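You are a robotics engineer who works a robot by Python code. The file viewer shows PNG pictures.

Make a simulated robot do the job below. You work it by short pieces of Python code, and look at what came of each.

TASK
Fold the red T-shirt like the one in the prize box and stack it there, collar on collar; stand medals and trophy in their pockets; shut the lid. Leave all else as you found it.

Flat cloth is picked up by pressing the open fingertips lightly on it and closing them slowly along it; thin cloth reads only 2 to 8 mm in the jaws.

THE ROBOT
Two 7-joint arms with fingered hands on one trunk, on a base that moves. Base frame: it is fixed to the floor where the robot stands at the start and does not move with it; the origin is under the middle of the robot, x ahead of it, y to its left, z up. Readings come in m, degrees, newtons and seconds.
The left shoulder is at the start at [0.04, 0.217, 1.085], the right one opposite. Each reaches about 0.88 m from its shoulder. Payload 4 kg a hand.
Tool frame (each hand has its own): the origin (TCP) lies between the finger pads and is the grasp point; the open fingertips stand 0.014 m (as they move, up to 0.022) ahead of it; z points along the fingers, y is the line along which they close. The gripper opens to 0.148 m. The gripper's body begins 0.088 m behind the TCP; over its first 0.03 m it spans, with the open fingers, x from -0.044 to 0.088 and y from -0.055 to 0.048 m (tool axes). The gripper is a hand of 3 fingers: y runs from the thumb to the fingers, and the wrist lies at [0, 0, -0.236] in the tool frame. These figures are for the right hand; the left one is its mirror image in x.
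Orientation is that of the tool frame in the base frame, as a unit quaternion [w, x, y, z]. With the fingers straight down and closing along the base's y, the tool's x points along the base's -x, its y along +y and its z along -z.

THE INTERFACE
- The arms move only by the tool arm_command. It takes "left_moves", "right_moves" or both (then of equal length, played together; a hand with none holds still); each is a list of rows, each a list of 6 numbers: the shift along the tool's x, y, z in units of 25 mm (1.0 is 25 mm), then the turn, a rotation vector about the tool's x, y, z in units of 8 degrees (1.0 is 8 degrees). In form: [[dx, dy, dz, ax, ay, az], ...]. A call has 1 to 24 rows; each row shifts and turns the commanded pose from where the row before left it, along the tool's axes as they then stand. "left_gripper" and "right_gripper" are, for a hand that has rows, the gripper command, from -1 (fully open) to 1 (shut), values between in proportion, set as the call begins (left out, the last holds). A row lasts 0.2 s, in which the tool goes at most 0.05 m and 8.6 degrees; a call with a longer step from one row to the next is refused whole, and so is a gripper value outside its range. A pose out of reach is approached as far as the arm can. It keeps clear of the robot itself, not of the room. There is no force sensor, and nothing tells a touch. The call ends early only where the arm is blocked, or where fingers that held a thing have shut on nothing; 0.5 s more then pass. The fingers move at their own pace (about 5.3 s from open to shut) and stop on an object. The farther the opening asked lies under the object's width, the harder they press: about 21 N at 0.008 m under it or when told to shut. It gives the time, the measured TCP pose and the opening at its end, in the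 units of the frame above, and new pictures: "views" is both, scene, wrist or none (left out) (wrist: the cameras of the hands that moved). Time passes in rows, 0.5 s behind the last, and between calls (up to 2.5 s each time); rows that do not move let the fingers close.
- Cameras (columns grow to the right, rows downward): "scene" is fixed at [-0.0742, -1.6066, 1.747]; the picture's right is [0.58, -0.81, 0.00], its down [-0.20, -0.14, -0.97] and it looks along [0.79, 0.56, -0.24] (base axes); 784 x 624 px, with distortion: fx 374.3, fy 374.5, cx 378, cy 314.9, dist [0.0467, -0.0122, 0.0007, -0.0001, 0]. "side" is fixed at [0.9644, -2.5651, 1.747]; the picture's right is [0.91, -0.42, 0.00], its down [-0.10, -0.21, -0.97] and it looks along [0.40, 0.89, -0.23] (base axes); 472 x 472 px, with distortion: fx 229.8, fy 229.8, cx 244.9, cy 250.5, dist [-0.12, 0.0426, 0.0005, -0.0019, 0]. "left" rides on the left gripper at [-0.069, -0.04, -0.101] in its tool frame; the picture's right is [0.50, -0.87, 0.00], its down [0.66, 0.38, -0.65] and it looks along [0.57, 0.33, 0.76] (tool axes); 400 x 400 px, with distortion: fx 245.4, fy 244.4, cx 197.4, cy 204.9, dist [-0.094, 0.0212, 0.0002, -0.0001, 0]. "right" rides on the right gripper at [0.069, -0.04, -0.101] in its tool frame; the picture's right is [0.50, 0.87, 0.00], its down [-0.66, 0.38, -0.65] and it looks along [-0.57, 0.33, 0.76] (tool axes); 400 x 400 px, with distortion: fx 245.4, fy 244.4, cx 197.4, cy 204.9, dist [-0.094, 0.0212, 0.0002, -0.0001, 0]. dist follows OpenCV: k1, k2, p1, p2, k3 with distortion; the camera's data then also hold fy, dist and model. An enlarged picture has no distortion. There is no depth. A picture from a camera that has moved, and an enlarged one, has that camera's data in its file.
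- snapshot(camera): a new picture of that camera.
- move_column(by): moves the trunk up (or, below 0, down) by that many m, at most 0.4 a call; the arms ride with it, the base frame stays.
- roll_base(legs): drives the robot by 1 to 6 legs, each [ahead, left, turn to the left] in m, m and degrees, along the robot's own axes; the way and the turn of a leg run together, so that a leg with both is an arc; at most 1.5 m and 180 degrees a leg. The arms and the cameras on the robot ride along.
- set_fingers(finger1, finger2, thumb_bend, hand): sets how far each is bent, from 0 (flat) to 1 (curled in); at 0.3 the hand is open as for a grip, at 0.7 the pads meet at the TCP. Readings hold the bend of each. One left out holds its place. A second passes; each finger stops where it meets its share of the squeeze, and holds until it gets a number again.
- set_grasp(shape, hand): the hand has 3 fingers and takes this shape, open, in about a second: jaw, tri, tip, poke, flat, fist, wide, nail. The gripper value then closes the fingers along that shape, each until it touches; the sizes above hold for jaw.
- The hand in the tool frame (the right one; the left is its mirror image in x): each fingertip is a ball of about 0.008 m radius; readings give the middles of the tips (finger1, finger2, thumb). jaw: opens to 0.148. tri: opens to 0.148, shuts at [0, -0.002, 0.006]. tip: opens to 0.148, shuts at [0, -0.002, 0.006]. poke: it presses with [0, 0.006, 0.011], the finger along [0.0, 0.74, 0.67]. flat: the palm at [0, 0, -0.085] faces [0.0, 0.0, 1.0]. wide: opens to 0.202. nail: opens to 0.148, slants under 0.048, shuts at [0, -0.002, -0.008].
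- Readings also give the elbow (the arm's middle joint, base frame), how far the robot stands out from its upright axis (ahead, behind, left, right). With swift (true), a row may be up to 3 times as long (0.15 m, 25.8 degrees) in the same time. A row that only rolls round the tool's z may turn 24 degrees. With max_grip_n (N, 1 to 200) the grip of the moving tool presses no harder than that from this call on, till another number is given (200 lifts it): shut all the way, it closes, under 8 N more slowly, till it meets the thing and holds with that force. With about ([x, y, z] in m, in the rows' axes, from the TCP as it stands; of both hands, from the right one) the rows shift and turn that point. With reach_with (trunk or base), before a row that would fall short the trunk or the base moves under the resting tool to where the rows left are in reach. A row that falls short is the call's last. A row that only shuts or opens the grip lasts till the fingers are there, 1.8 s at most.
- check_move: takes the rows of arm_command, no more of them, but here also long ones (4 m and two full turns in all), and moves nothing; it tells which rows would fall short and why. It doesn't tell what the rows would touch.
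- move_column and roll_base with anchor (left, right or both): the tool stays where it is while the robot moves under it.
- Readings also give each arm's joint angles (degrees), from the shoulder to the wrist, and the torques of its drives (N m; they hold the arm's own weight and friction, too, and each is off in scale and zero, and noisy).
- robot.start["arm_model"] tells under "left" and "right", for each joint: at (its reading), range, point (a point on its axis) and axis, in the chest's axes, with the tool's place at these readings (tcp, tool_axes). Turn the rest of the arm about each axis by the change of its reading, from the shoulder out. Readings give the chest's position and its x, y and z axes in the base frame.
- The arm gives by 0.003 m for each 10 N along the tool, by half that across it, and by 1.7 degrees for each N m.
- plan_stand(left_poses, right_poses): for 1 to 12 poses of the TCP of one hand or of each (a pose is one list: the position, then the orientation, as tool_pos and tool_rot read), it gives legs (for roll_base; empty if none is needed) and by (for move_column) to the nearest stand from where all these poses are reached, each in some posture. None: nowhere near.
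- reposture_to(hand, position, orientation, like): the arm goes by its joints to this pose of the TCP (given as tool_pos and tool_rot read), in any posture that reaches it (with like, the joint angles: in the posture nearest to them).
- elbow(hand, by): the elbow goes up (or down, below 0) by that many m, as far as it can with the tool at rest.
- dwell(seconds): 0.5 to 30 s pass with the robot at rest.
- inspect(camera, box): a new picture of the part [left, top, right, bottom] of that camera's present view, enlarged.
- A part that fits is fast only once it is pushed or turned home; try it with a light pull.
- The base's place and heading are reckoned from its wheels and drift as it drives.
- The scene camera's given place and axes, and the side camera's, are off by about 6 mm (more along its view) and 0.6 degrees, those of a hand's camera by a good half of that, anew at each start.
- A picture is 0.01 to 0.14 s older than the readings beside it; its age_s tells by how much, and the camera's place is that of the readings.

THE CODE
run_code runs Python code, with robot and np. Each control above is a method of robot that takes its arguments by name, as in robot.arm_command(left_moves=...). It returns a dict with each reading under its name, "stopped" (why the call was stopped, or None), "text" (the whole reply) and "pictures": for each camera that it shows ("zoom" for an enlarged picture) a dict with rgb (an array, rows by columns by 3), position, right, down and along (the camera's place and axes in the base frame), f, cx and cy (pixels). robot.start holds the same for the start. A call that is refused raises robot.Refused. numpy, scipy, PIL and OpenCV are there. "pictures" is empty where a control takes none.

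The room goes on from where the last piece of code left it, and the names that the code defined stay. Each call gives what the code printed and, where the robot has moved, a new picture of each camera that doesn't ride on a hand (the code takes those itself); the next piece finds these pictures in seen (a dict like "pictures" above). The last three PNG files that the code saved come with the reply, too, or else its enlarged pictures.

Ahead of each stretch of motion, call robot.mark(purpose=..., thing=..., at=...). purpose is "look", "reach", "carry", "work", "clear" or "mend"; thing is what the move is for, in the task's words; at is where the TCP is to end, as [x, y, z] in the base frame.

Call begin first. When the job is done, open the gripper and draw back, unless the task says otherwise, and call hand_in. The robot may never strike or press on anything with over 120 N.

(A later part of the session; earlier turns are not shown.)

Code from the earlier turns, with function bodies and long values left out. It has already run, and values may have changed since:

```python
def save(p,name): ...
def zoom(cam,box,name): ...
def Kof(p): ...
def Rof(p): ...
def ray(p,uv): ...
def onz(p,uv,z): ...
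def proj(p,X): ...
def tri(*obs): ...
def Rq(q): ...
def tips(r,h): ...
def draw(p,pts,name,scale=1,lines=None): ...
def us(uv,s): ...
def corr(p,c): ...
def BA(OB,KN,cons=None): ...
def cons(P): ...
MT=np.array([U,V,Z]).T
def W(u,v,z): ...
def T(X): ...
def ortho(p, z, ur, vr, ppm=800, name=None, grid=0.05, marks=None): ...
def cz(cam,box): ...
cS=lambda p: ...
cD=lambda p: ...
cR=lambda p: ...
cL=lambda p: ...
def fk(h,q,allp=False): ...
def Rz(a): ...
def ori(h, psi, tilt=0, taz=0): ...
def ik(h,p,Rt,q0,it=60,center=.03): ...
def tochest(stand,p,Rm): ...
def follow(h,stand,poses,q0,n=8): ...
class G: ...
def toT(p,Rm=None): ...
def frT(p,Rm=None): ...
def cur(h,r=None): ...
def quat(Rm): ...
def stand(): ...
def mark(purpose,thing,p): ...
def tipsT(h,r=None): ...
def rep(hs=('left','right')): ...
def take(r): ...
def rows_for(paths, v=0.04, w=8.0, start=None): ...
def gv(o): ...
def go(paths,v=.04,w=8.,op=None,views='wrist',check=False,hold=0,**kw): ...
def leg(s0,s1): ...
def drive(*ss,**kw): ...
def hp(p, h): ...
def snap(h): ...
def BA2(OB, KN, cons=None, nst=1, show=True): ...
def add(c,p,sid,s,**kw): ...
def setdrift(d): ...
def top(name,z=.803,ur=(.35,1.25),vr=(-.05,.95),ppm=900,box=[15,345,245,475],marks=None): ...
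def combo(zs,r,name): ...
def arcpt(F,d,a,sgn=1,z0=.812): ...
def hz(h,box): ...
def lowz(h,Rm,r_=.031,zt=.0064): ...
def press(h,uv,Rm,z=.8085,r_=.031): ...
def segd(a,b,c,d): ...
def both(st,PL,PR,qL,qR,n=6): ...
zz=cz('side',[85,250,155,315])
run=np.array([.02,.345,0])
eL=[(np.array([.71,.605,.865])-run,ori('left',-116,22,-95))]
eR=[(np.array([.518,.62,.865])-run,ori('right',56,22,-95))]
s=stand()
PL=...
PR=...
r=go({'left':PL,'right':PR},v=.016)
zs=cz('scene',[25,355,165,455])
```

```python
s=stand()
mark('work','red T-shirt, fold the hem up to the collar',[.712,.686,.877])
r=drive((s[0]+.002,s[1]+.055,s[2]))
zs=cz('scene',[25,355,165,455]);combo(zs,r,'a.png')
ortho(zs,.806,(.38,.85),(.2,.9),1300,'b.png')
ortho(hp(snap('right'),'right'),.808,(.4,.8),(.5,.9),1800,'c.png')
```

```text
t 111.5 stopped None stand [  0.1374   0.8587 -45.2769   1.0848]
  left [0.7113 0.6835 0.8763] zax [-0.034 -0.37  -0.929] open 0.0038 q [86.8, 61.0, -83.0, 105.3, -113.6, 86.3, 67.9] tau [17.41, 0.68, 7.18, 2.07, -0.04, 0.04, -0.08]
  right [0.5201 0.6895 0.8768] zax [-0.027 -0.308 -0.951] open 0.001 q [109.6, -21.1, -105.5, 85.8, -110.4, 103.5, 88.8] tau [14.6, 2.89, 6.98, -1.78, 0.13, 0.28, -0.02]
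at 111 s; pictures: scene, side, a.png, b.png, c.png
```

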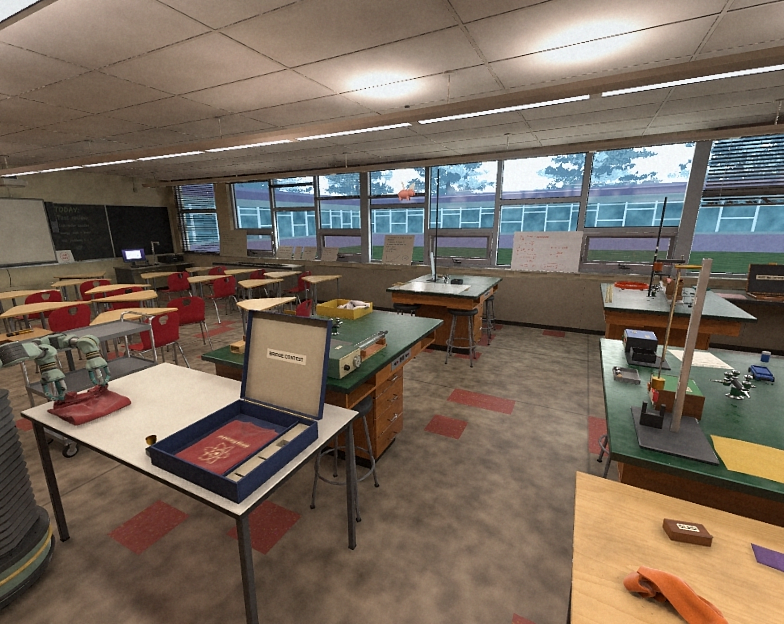

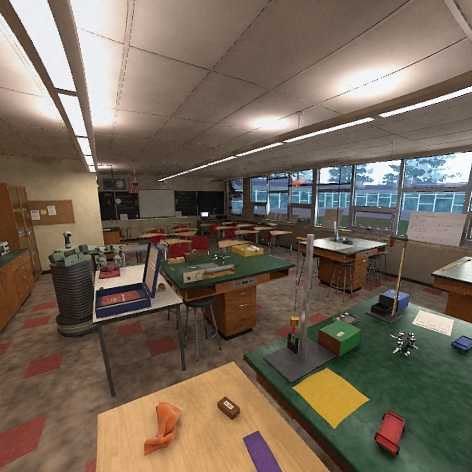

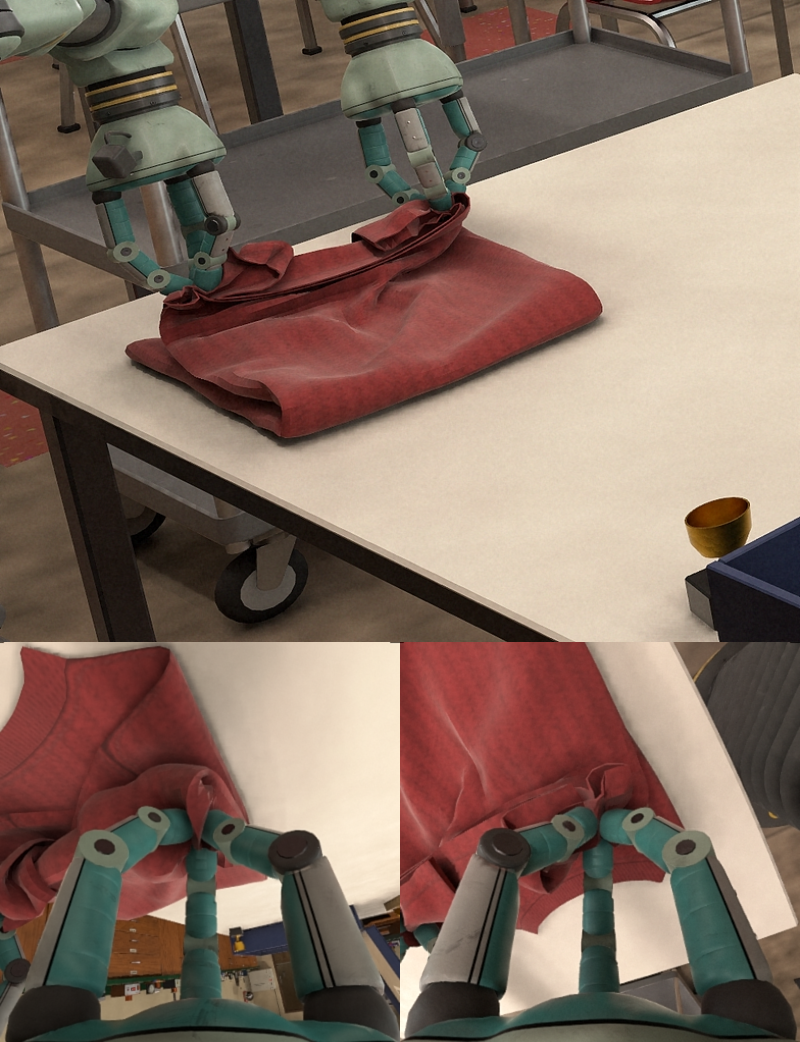

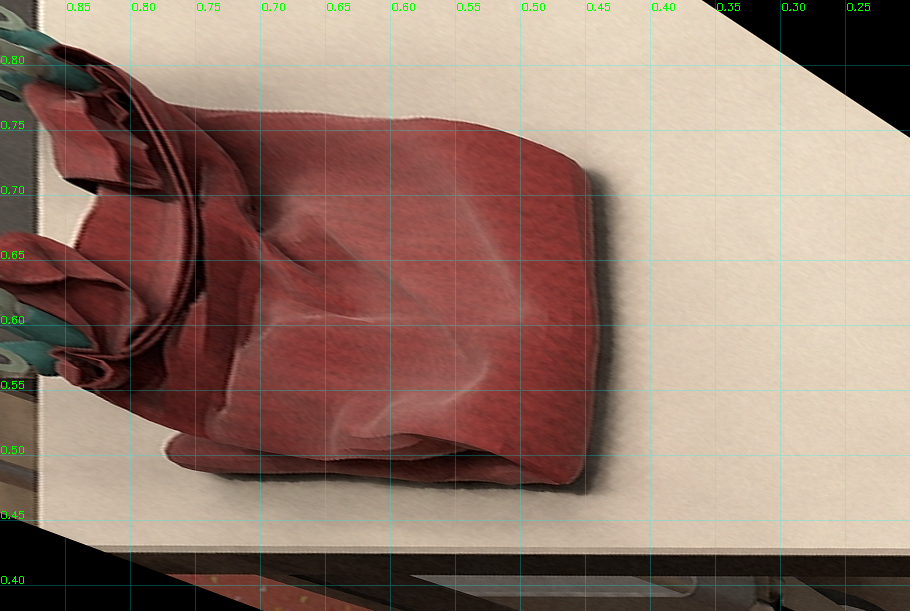

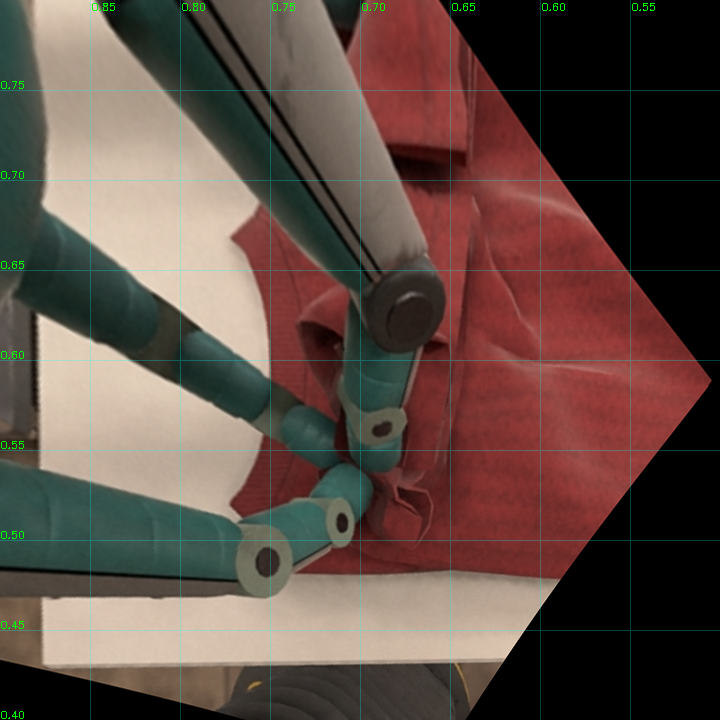

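```python
pL,RL=cur('left');pR,RR=cur('right')
mark('clear','red T-shirt',[.68,.60,.94])
r=go({'left':[(pL+[0,0,-.004],None)],'right':[(pR+[0,0,-.004],None)]},op={'left':.052,'right':.052},hold=7,views='none')
r=go({'left':[(pL+[0,.005,.04],None),([.685,.61,.945],ori('left',-150,12,85))],'right':[(pR+[0,.005,.04],None),([.53,.62,.945],ori('right',90,12,85))]},v=[.015,.03]) if False else go({'left':[(pL+[0,.005,.04],None),([.70,.61,.945],ori('left',-150,12,85))],'right':[(pR+[0,.005,.04],None),([.52,.62,.945],ori('right',90,12,85))]},v=[.015,.03])
rep()
zs=cz('scene',[35,365,145,440]);combo(zs,r,'a.png')
draw(cz('side',[90,250,135,295]),None,'b.png',2)
ortho(hp(r['pictures']['right'],'right'),.84,(.4,.8),(.5,.9),1800,'c.png')
```

```text
left rows 8 err mm [-0.1  1.2  0. ] deg [-0.1 -0.1 -0.1]
right rows 8 err mm [-0.2  1.1 -0.1] deg [-0.1 -0.   0. ]
left rows 9 err mm [ 0.2  1.1 -0.1] deg [ 0.2 -0.2 -0. ]
right rows 9 err mm [0.4 0.1 0.1] deg [ 0.   0.1 -0. ]
t 116.3 stopped None stand [  0.1374   0.8587 -45.2769   1.0848]
  left [0.7002 0.6111 0.9449] zax [ 0.021  0.21  -0.978] open 0.0528 q [108.6, 25.7, -108.2, 70.3, -115.2, 122.2, 14.5] tau [22.4, -1.56, 5.73, 0.27, -0.06, 0.42, -0.08]
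  right [0.5204 0.6201 0.9451] zax [ 0.016  0.207 -0.978] open 0.0518 q [105.2, 2.9, -93.8, 85.7, -94.9, 96.1, 36.8] tau [17.22, 0.78, 7.53, -1.35, 0.34, 0.02, -0.12]
at 116 s; pictures: scene, side, a.png, b.png, c.png
```

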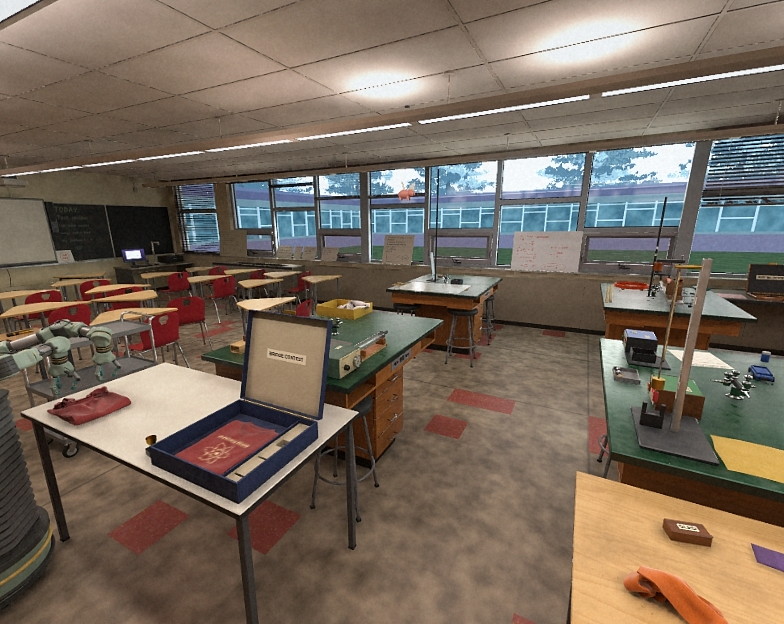

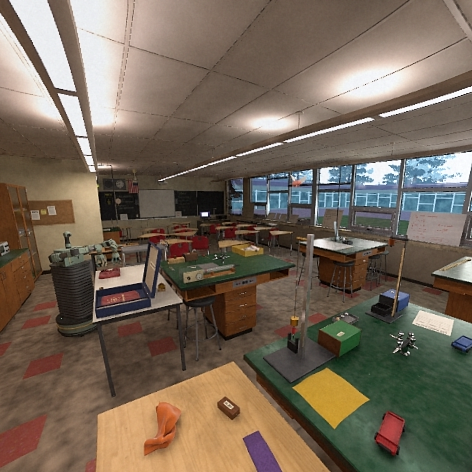

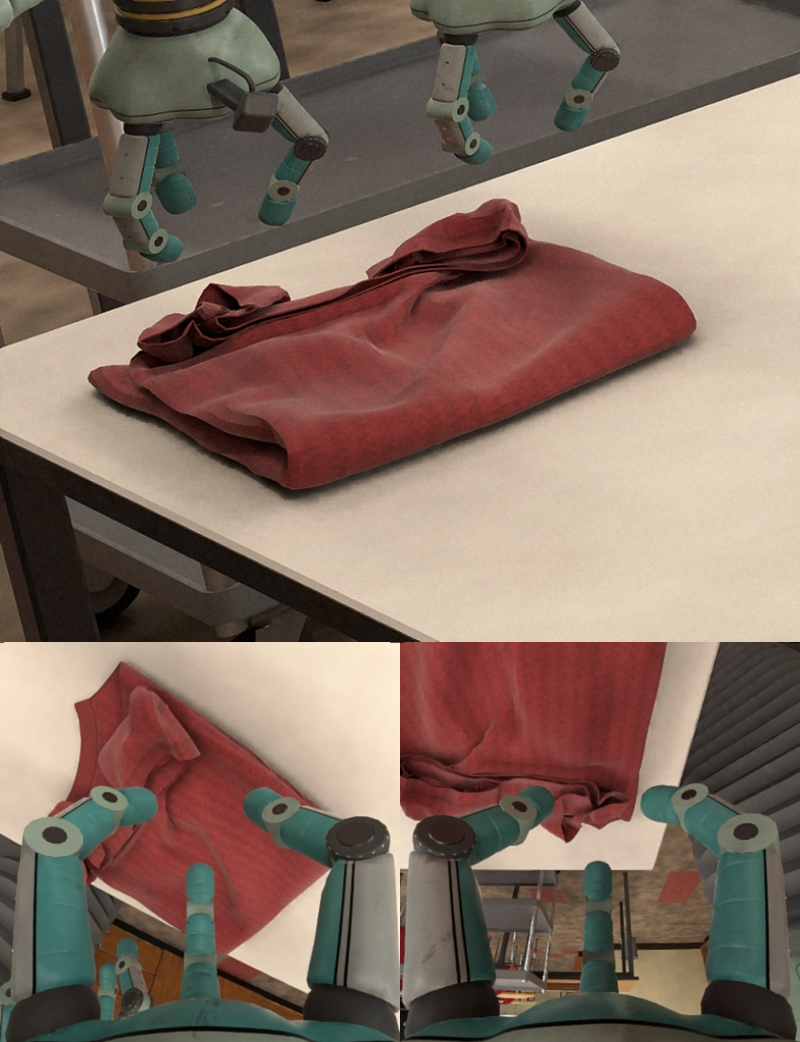

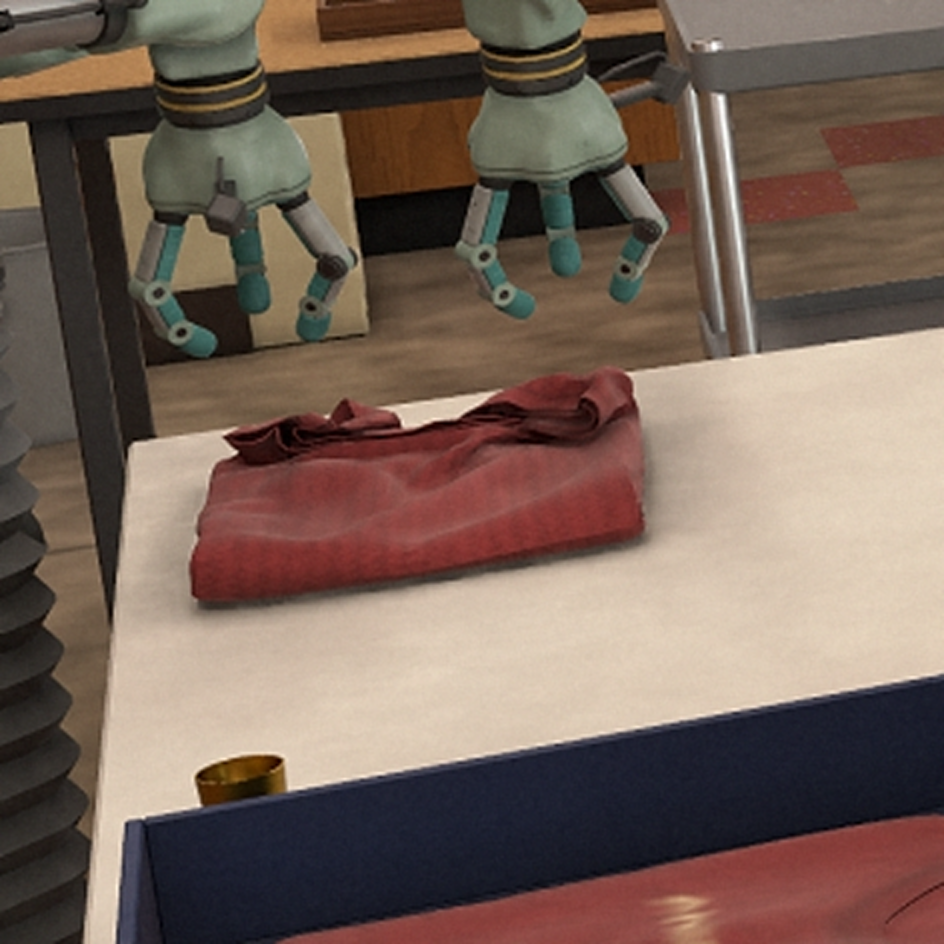

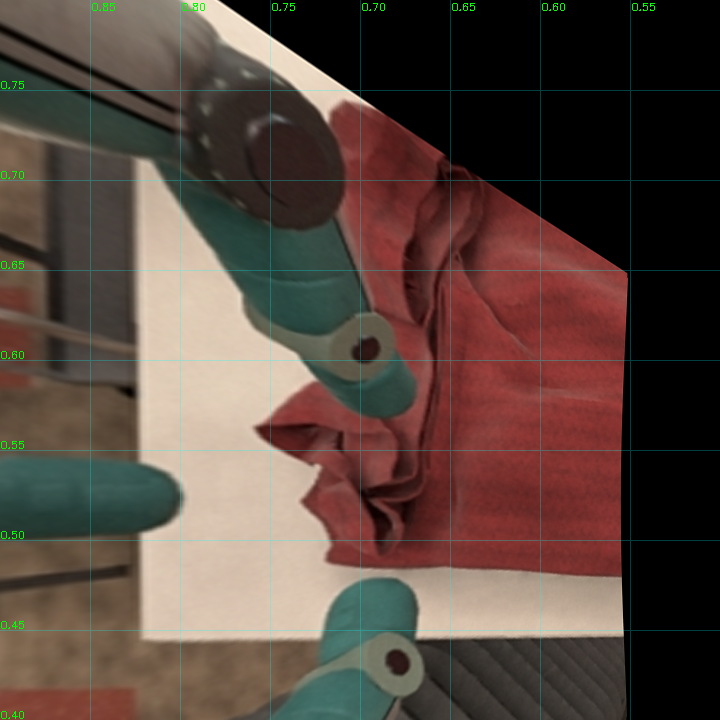

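```python
A_=cz('scene',[45,380,135,430]);B_=hz('right',[0,80,260,260]);C_=hz('left',[40,10,240,210])
draw(A_,None,'a.png',1.3);draw(B_,None,'b.png',2.5);draw(C_,None,'c.png',2.2)
```

```text
at 116 s; pictures: a.png, b.png, c.png
```

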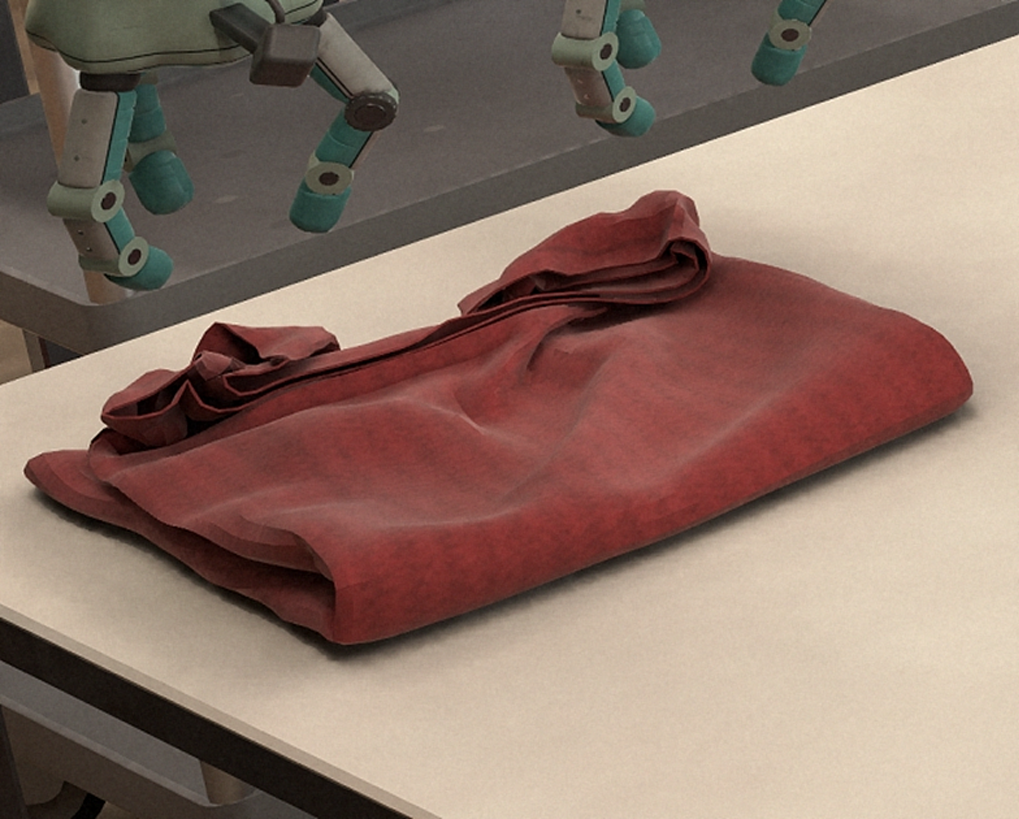

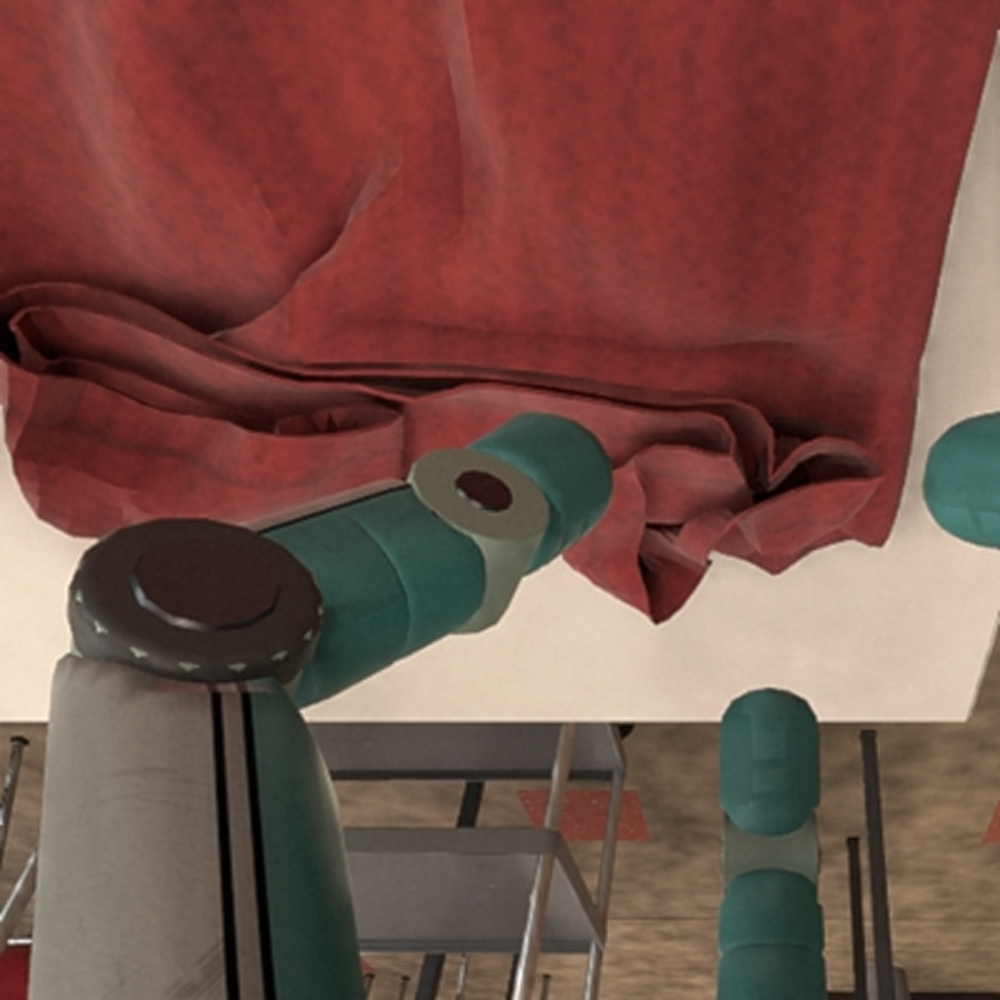

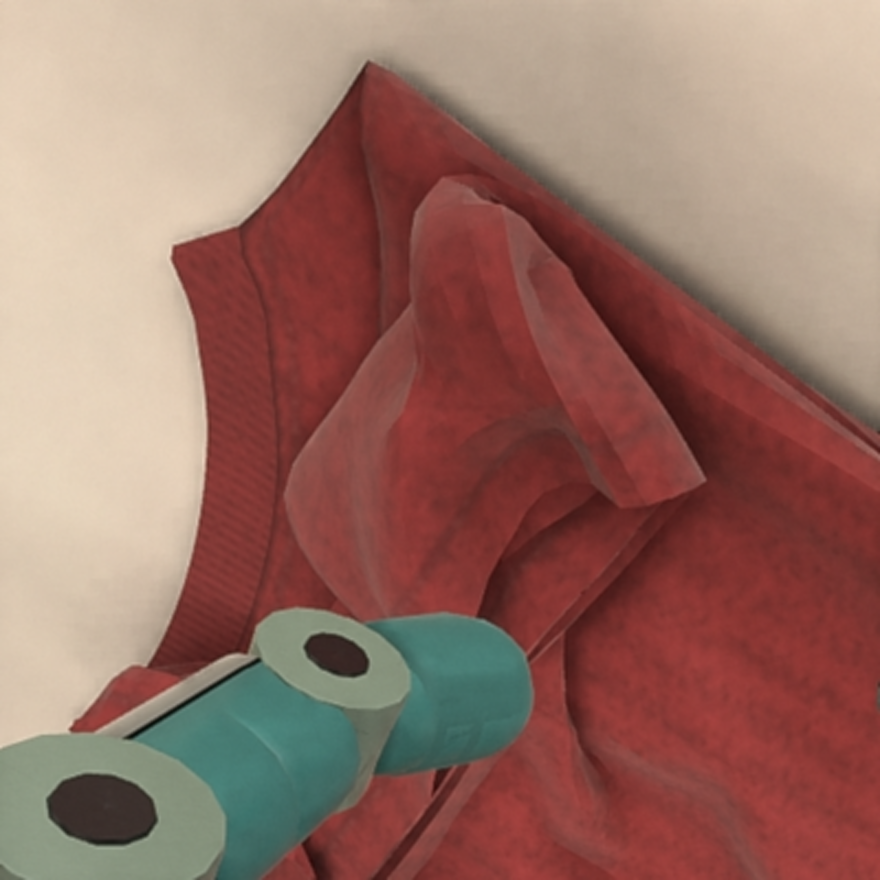

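```python
for o in [((A_,us((466,315),1.3)),(B_,us((403,405),2.5))),((A_,us((215,322),1.3)),(B_,us((657,622),2.5))),((A_,us((711,262),1.3)),(C_,us((705,482),2.2))),((A_,us((101,417),1.3)),(B_,us((882,478),2.5))),((A_,us((530,365),1.3)),(B_,us((350,218),2.5))),((A_,us((672,191),1.3)),(C_,us((445,178),2.2)))]:
    X,e=tri(*o);print(T(X),e)
print('collar',T(onz(C_,us((172,245),2.2),.804)),'shoulder',T(onz(C_,us((368,62),2.2),.81)))
```

```text
[0.6221 0.6646 0.8421] [0.0038, 0.0038]
[0.5612 0.7424 0.8509] [0.0024, 0.0024]
[0.7105 0.6364 0.8389] [0.0035, 0.0035]
[0.4934 0.6811 0.8499] [0.0014, 0.0014]
[0.6256 0.624  0.8247] [0.0038, 0.0038]
[0.732  0.7032 0.8525] [0.002, 0.002]
collar [0.6737 0.7762 0.804 ] shoulder [0.7323 0.7416 0.81  ]
at 116 s; pictures: none, as the robot has not moved
```

```python
oL=ori('left',-152,15,86);oR=ori('right',88,15,86)
pl={'left':[([.699,.595,.87],oL),([.70,.61,.853],oL),([.704,.70,.851],oL),([.708,.778,.846],oL),([.705,.765,.93],ori('left',-152,10,86))],
    'right':[([.526,.61,.87],oR),([.527,.625,.853],oR),([.531,.715,.851],oR),([.535,.792,.846],oR),([.525,.77,.93],ori('right',88,10,86))]}
mark('work','red T-shirt, smooth the hem',[.708,.778,.846])
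vv=[.03,.012,.014,.014,.03]
go(pl,v=vv,check=True)
r=go(pl,v=vv)
rep()
zs=cz('scene',[35,365,145,440]);combo(zs,r,'a.png')
draw(cz('side',[90,250,135,295]),None,'b.png',2)
ortho(zs,.806,(.38,.85),(.3,.95),1300,'c.png')
```

```text
21 rows: every row is in reach
left fingertips at the last pose, as now bent (base frame): [[0.591, 0.885, 0.93], [0.566, 0.831, 0.921], [0.625, 0.838, 0.921]]
right fingertips at the last pose, as now bent (base frame): [[0.388, 0.811, 0.921], [0.412, 0.864, 0.93], [0.447, 0.817, 0.922]]
left rows 21 err mm [ 0.3  1.7 -0.2] deg [-0.1 -0.   0. ]
right rows 21 err mm [ 0.8  0.6 -0.1] deg [ 0.2  0.  -0.1]
t 121.1 stopped None stand [  0.1374   0.8587 -45.2769   1.0848]
  left [0.7053 0.7667 0.9298] zax [ 0.012  0.171 -0.985] open 0.0528 q [113.0, 52.2, -108.8, 101.3, -117.7, 119.6, 19.2] tau [18.12, -4.67, 6.58, 0.84, -0.15, 0.42, -0.03]
  right [0.5258 0.7706 0.9299] zax [ 0.012  0.177 -0.984] open 0.0518 q [104.7, -14.2, -90.7, 86.5, -98.1, 93.0, 58.5] tau [15.86, 2.77, 7.82, -1.12, 0.31, 0.05, -0.1]
at 121 s; pictures: scene, side, a.png, b.png, c.png
```

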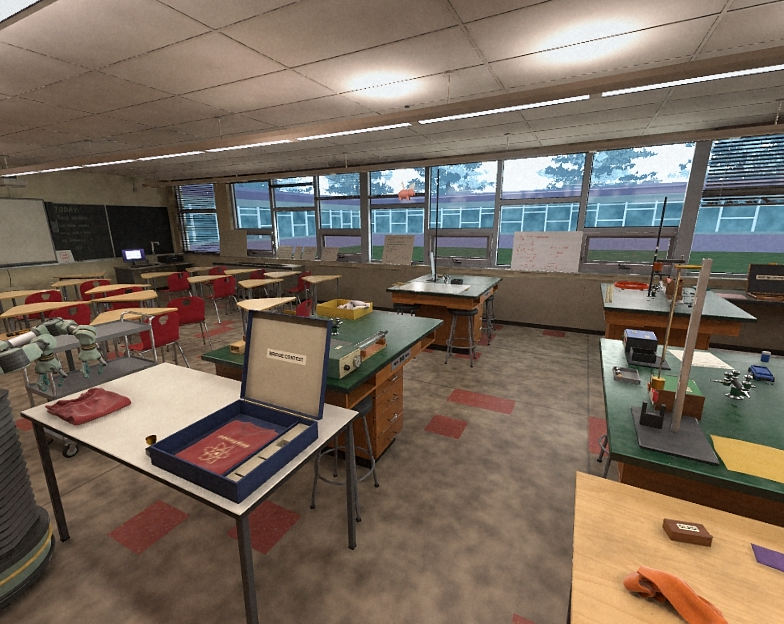

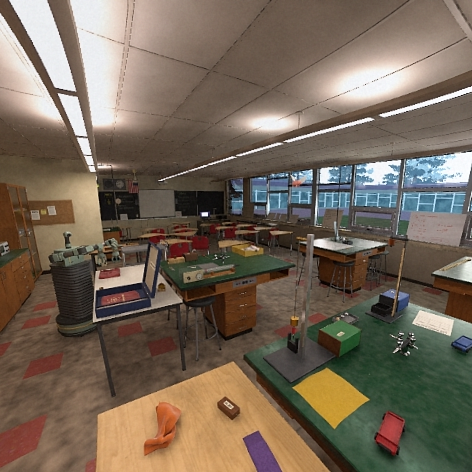

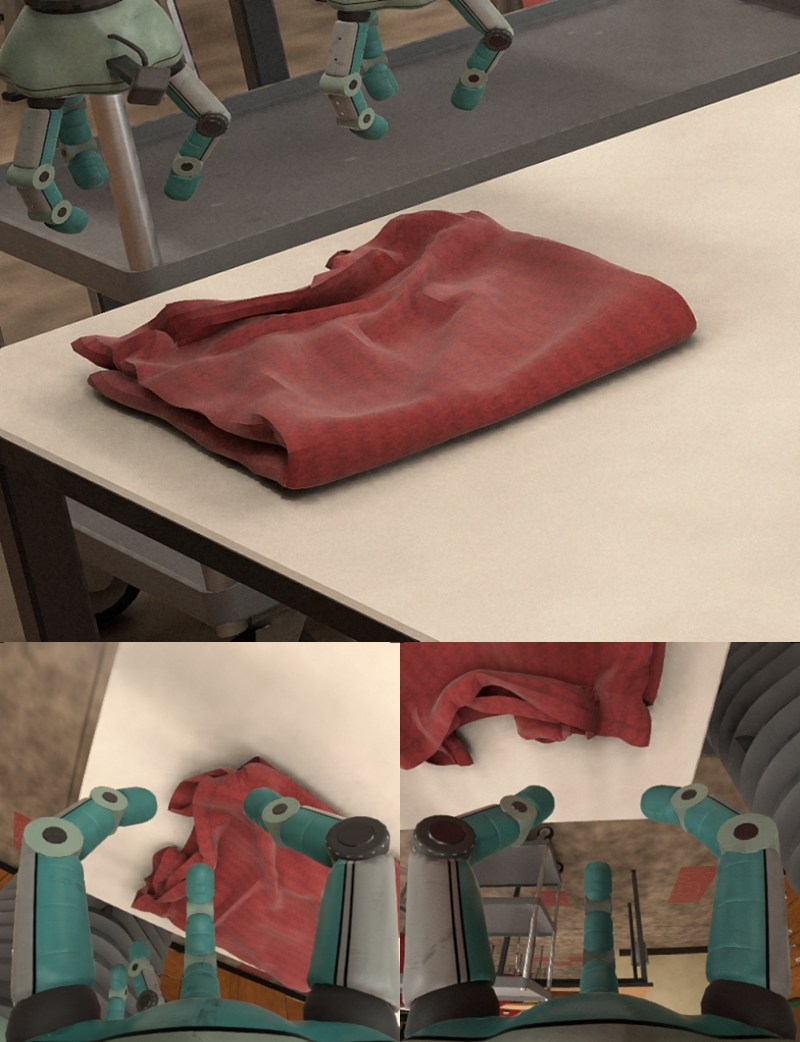

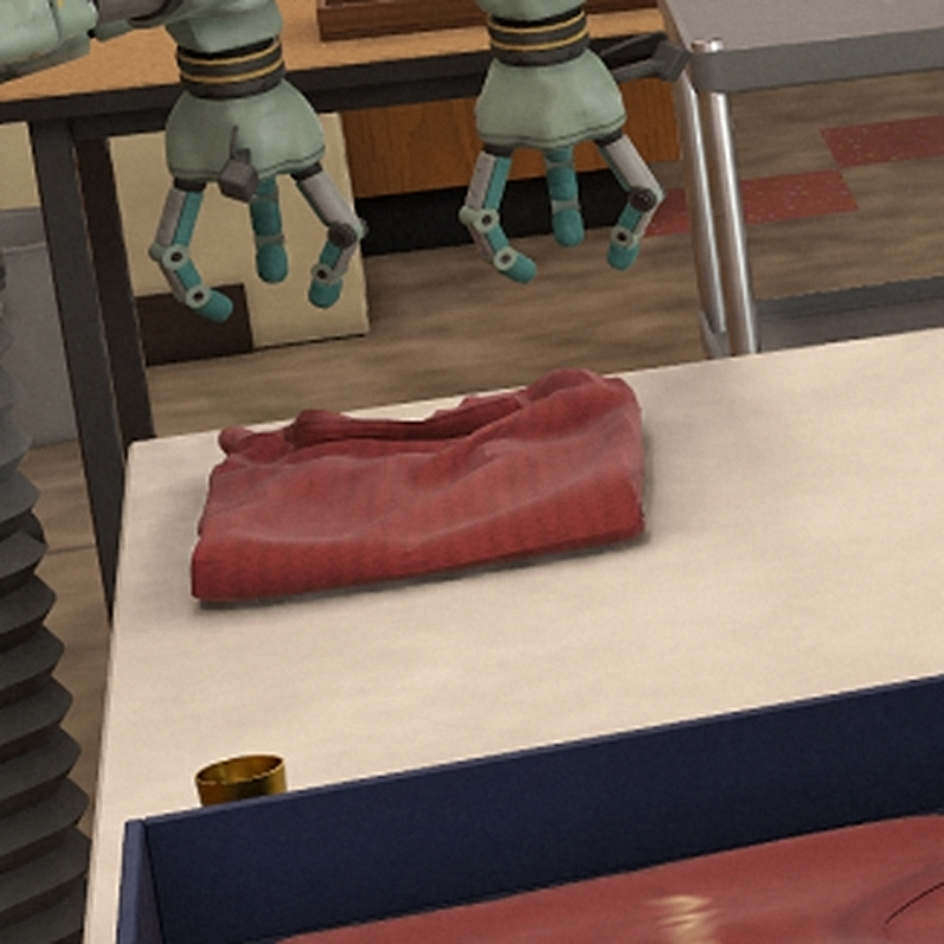

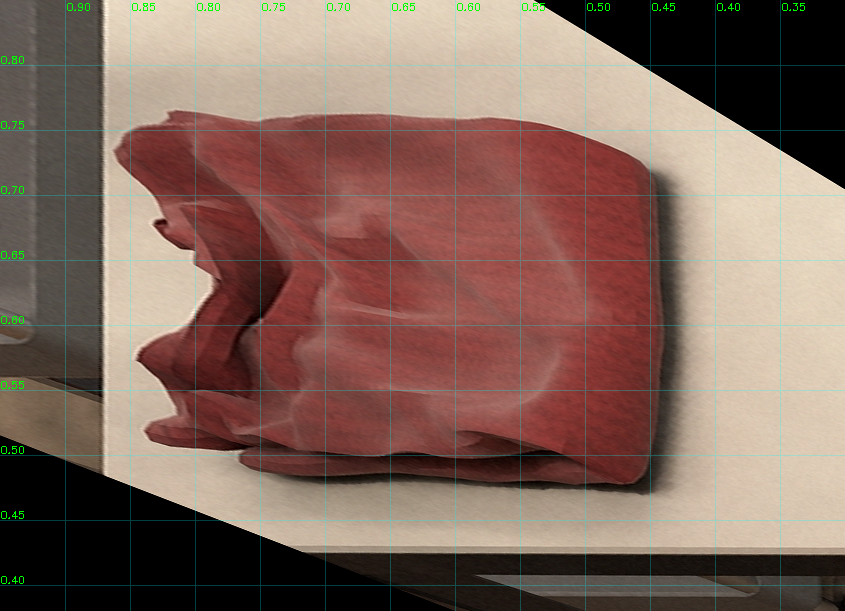

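```python
s=stand()
mark('reach','folded red T-shirt',[.683,.432,.82])
r=drive((s[0]-.003,s[1]-.27,s[2]))
oL=ori('left',-152,6,88);oR=ori('right',88,6,88)
r=go({'left':[([.683,.43,.89],oL)],'right':[([.507,.435,.89],oR)]},v=.025)
rep()
L6=r['pictures']['left'];R6=r['pictures']['right']
ortho(hp(L6,'left'),.818,(.42,.8),(.28,.6),2200,'a.png',marks=list(tipsT('left')))
ortho(hp(R6,'right'),.818,(.4,.78),(.33,.65),2200,'b.png',marks=list(tipsT('right')))
zi=cz('scene',[40,360,150,440]);draw(zi,np.vstack([tipsT('right'),tipsT('left')])@MT.T,'c.png',1.3)
```

```text
t 123.4 stopped None stand [  0.1388   0.5855 -45.1769   1.0848]
  left [0.7    0.4979 0.9297] zax [ 0.011  0.174 -0.985] open 0.0528 q [112.9, 52.1, -108.8, 101.3, -117.7, 119.6, 19.2] tau [18.28, -3.88, 6.34, 0.56, -0.11, 0.4, -0.04]
  right [0.5204 0.5014 0.93  ] zax [ 0.01   0.172 -0.985] open 0.0518 q [105.0, -14.3, -90.8, 86.5, -98.2, 93.3, 58.4] tau [15.67, 1.38, 7.97, -0.81, 0.27, -0.04, -0.04]
left rows 4 err mm [-0.   1.5  0.2] deg [ 0.1 -0.   0.2]
right rows 4 err mm [-0.3  1.5  0.2] deg [-0.1  0.1  0. ]
t 125.0 stopped None stand [  0.1389   0.5856 -45.1769   1.0848]
  left [0.683  0.4315 0.8902] zax [ 0.004  0.105 -0.994] open 0.0528 q [103.8, 45.3, -103.2, 97.7, -116.9, 111.4, 28.0] tau [18.62, -3.24, 6.73, 0.67, -0.02, 0.32, -0.04]
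  right [0.5067 0.4365 0.8902] zax [ 0.003  0.103 -0.995] open 0.0518 q [102.8, -7.4, -96.5, 92.1, -101.3, 91.4, 56.8] tau [16.6, 1.95, 7.74, -1.25, 0.23, 0.03, -0.1]
at 125 s; pictures: scene, side, a.png, b.png, c.png
```

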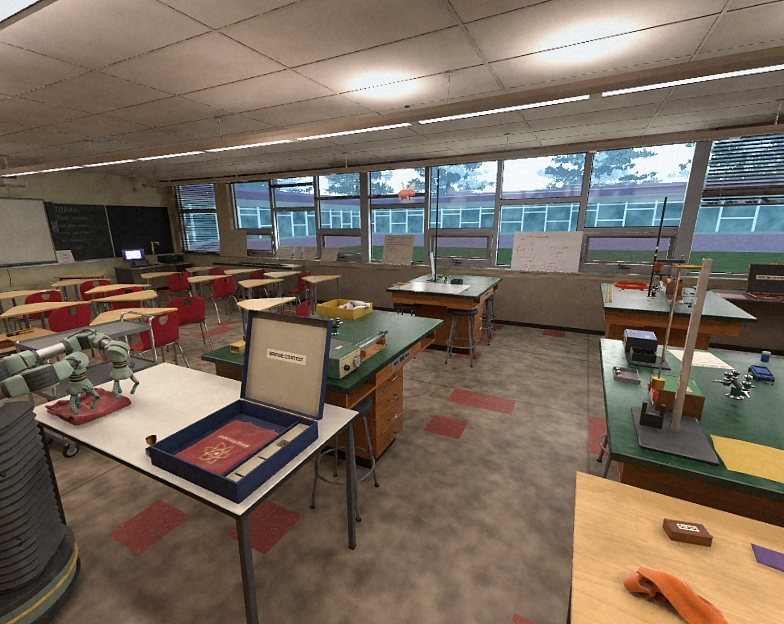

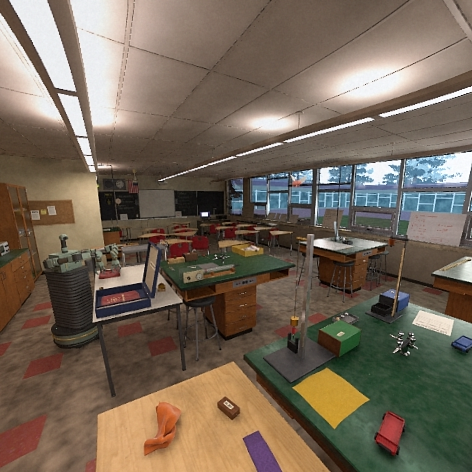

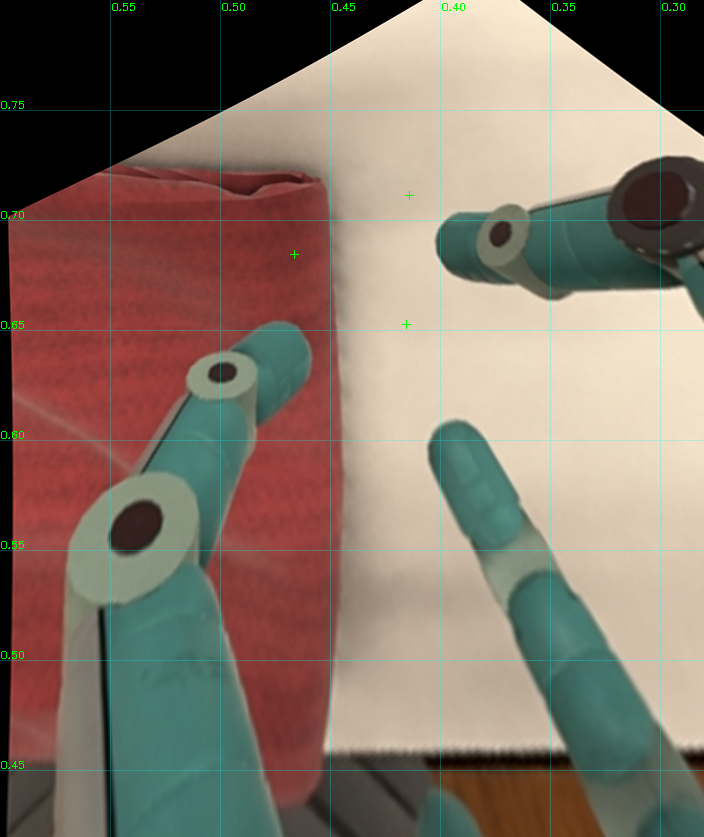

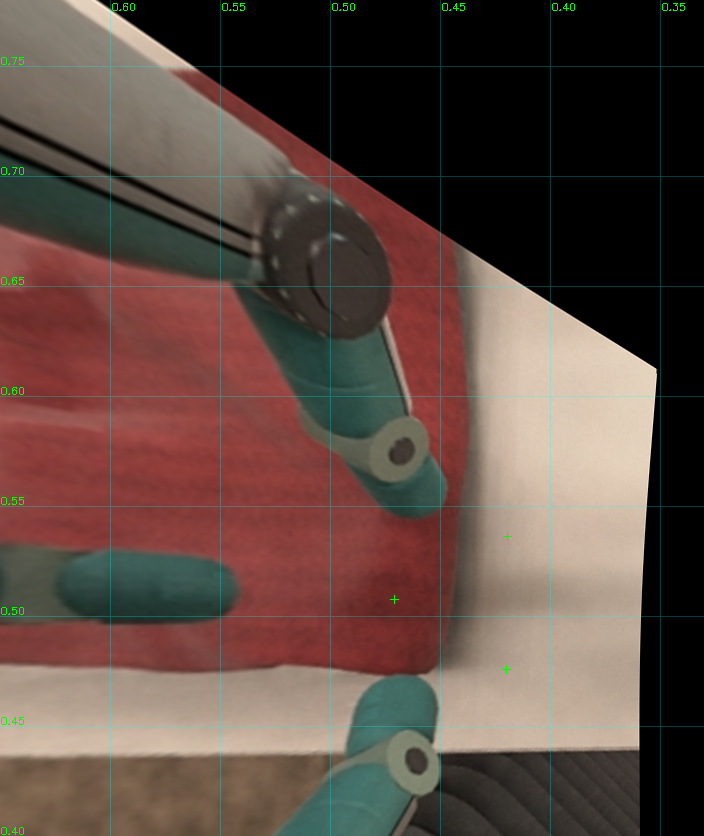

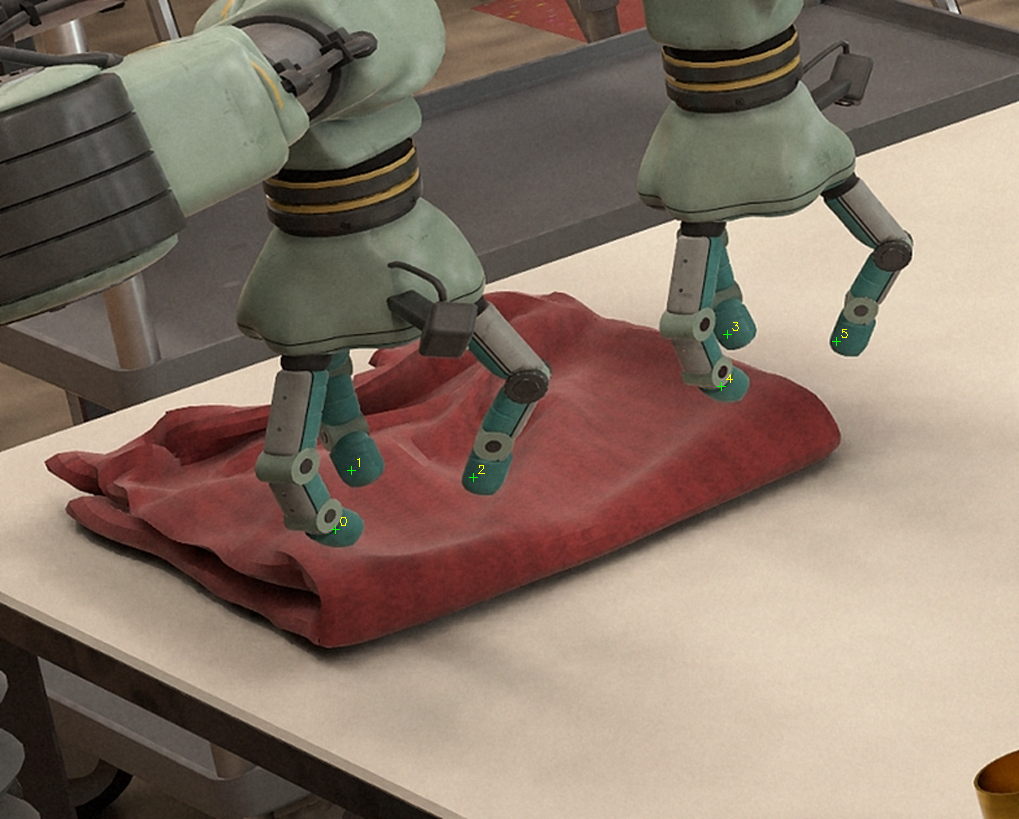

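```python
gL=np.array([.684,.455]);gR=np.array([.512,.451])
mark('reach','folded red T-shirt',[*gL,.82])
r=go({'left':[([*gL,.858],None),([*gL,.83],None),([*gL,.8195],None)],'right':[([*gR,.858],None),([*gR,.83],None),([*gR,.8195],None)]},v=[.02,.012,.005],op={'left':.06,'right':.06})
rep();print(tipsT('left'),tipsT('right'))
combo(cz('scene',[45,370,145,440]),r,'a.png')
```

```text
left rows 9 err mm [0.2 1.8 0.8] deg [ 0.1 -0.   0.2]
right rows 9 err mm [-0.1  1.   0.5] deg [ 0.1 -0.   0. ]
t 127.5 stopped None stand [  0.1389   0.5856 -45.1769   1.0848]
  left [0.6842 0.4568 0.8203] zax [ 0.004  0.105 -0.994] open 0.0602 q [95.8, 49.3, -103.7, 101.7, -120.5, 104.0, 32.5] tau [17.66, -2.31, 6.37, 1.3, -0.02, 0.32, -0.1]
  right [0.5119 0.452  0.82  ] zax [ 0.004  0.105 -0.994] open 0.0584 q [95.7, -10.5, -101.5, 90.7, -106.2, 85.9, 61.0] tau [15.33, 1.07, 7.19, -0.37, 0.22, 0.02, -0.13]
[[0.6857 0.4956 0.818 ]
 [0.6506 0.4395 0.8117]
 [0.716  0.4374 0.8121]] [[0.4785 0.4349 0.8115]
 [0.5129 0.49   0.8172]
 [0.5439 0.4332 0.8119]]
at 128 s; pictures: scene, side, a.png
```

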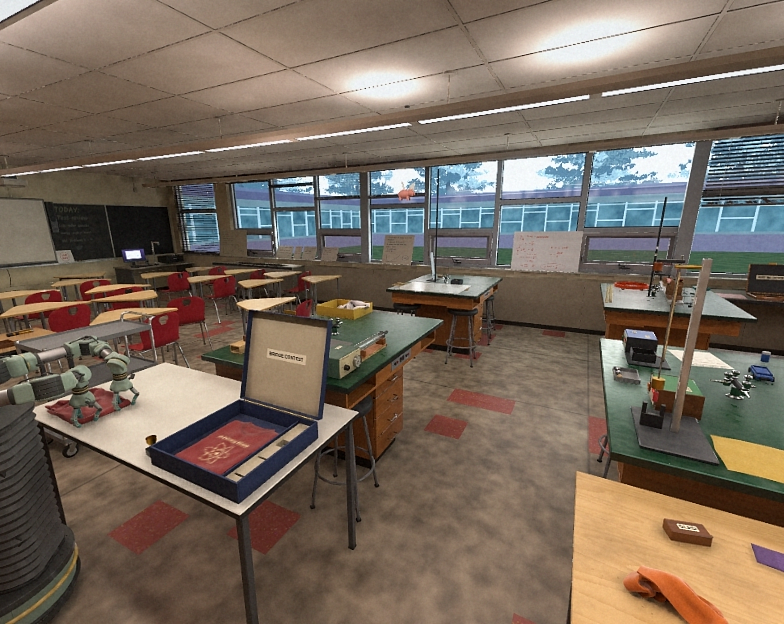

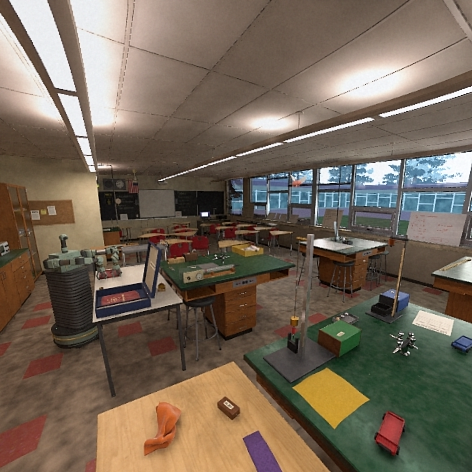

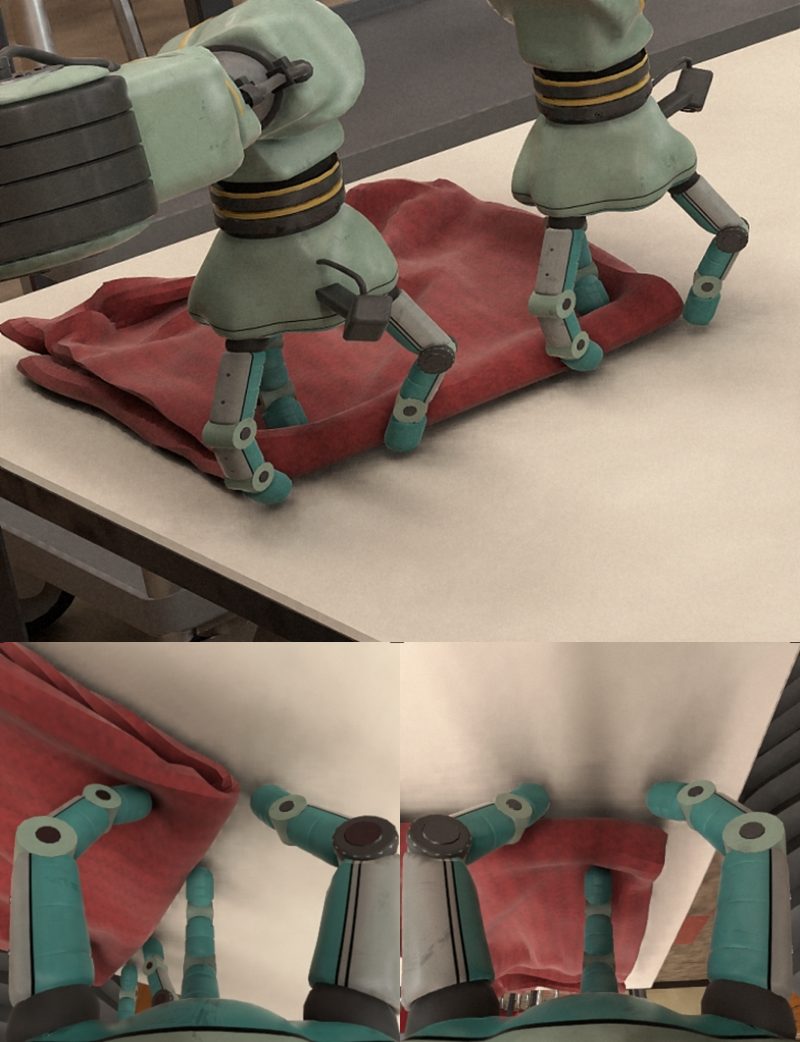

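```python
mark('work','folded red T-shirt, pinch the fold',[*gL,.819])
n=6
r=go({'left':[([gL[0],gL[1]+.014*k/n,.8188],None) for k in range(1,n+1)],'right':[([gR[0],gR[1]+.014*k/n,.8188],None) for k in range(1,n+1)]},op={'left':0,'right':0},hold=6)
rep();print(tipsT('left'),tipsT('right'))
combo(cz('scene',[45,370,145,440]),r,'a.png')
mark('carry','folded red T-shirt',[.51,-.26,.86])
r=go({'left':[([.685,gL[1]+.02,.90],None)],'right':[([.511,gR[1]+.02,.90],None)]},v=.014)
rep()
combo(cz('scene',[45,360,155,440]),r,'b.png')
draw(cz('side',[90,250,135,295]),None,'c.png',2)
```

```text
left rows 12 err mm [-0.4  1.2  1.4] deg [0.  0.1 0.2]
right rows 12 err mm [1.2 1.5 1.2] deg [ 0.1 -0.1  0. ]
t 130.6 stopped None stand [  0.1389   0.5856 -45.1769   1.0848]
  left [0.6836 0.4702 0.8202] zax [ 0.002  0.105 -0.995] open 0.0046 q [96.0, 51.3, -104.0, 103.8, -120.8, 104.0, 32.5] tau [17.24, -1.01, 5.81, 1.59, -0.36, 0.2, -0.04]
  right [0.5132 0.4665 0.82  ] zax [ 0.005  0.106 -0.994] open 0.0088 q [95.6, -12.3, -101.2, 90.1, -106.4, 86.0, 62.3] tau [14.84, -0.15, 6.48, 0.29, 0.39, 0.26, -0.03]
[[0.6829 0.4891 0.817 ]
 [0.6726 0.4659 0.8121]
 [0.6882 0.4687 0.8134]] [[0.5041 0.4661 0.8145]
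 [0.5146 0.4835 0.8187]
 [0.5197 0.4622 0.8149]]
left rows 6 err mm [0.4 1.8 0.4] deg [-0.1  0.   0.2]
right rows 6 err mm [0.8 1.5 0.2] deg [-0.1  0.1  0. ]
t 132.7 stopped None stand [  0.1389   0.5856 -45.1769   1.0848]
  left [0.6854 0.4768 0.9004] zax [ 0.003  0.103 -0.995] open 0.0046 q [106.3, 52.2, -103.7, 104.0, -117.7, 113.6, 26.3] tau [18.74, -3.61, 6.17, -0.21, -0.48, 0.26, -0.11]
  right [0.5118 0.4725 0.9002] zax [ 0.003  0.103 -0.995] open 0.0088 q [104.0, -12.1, -95.1, 89.9, -100.6, 92.1, 59.2] tau [16.13, 2.1, 8.01, -0.86, 0.63, 0.41, -0.12]
at 133 s; pictures: scene, side, a.png, b.png, c.png
```

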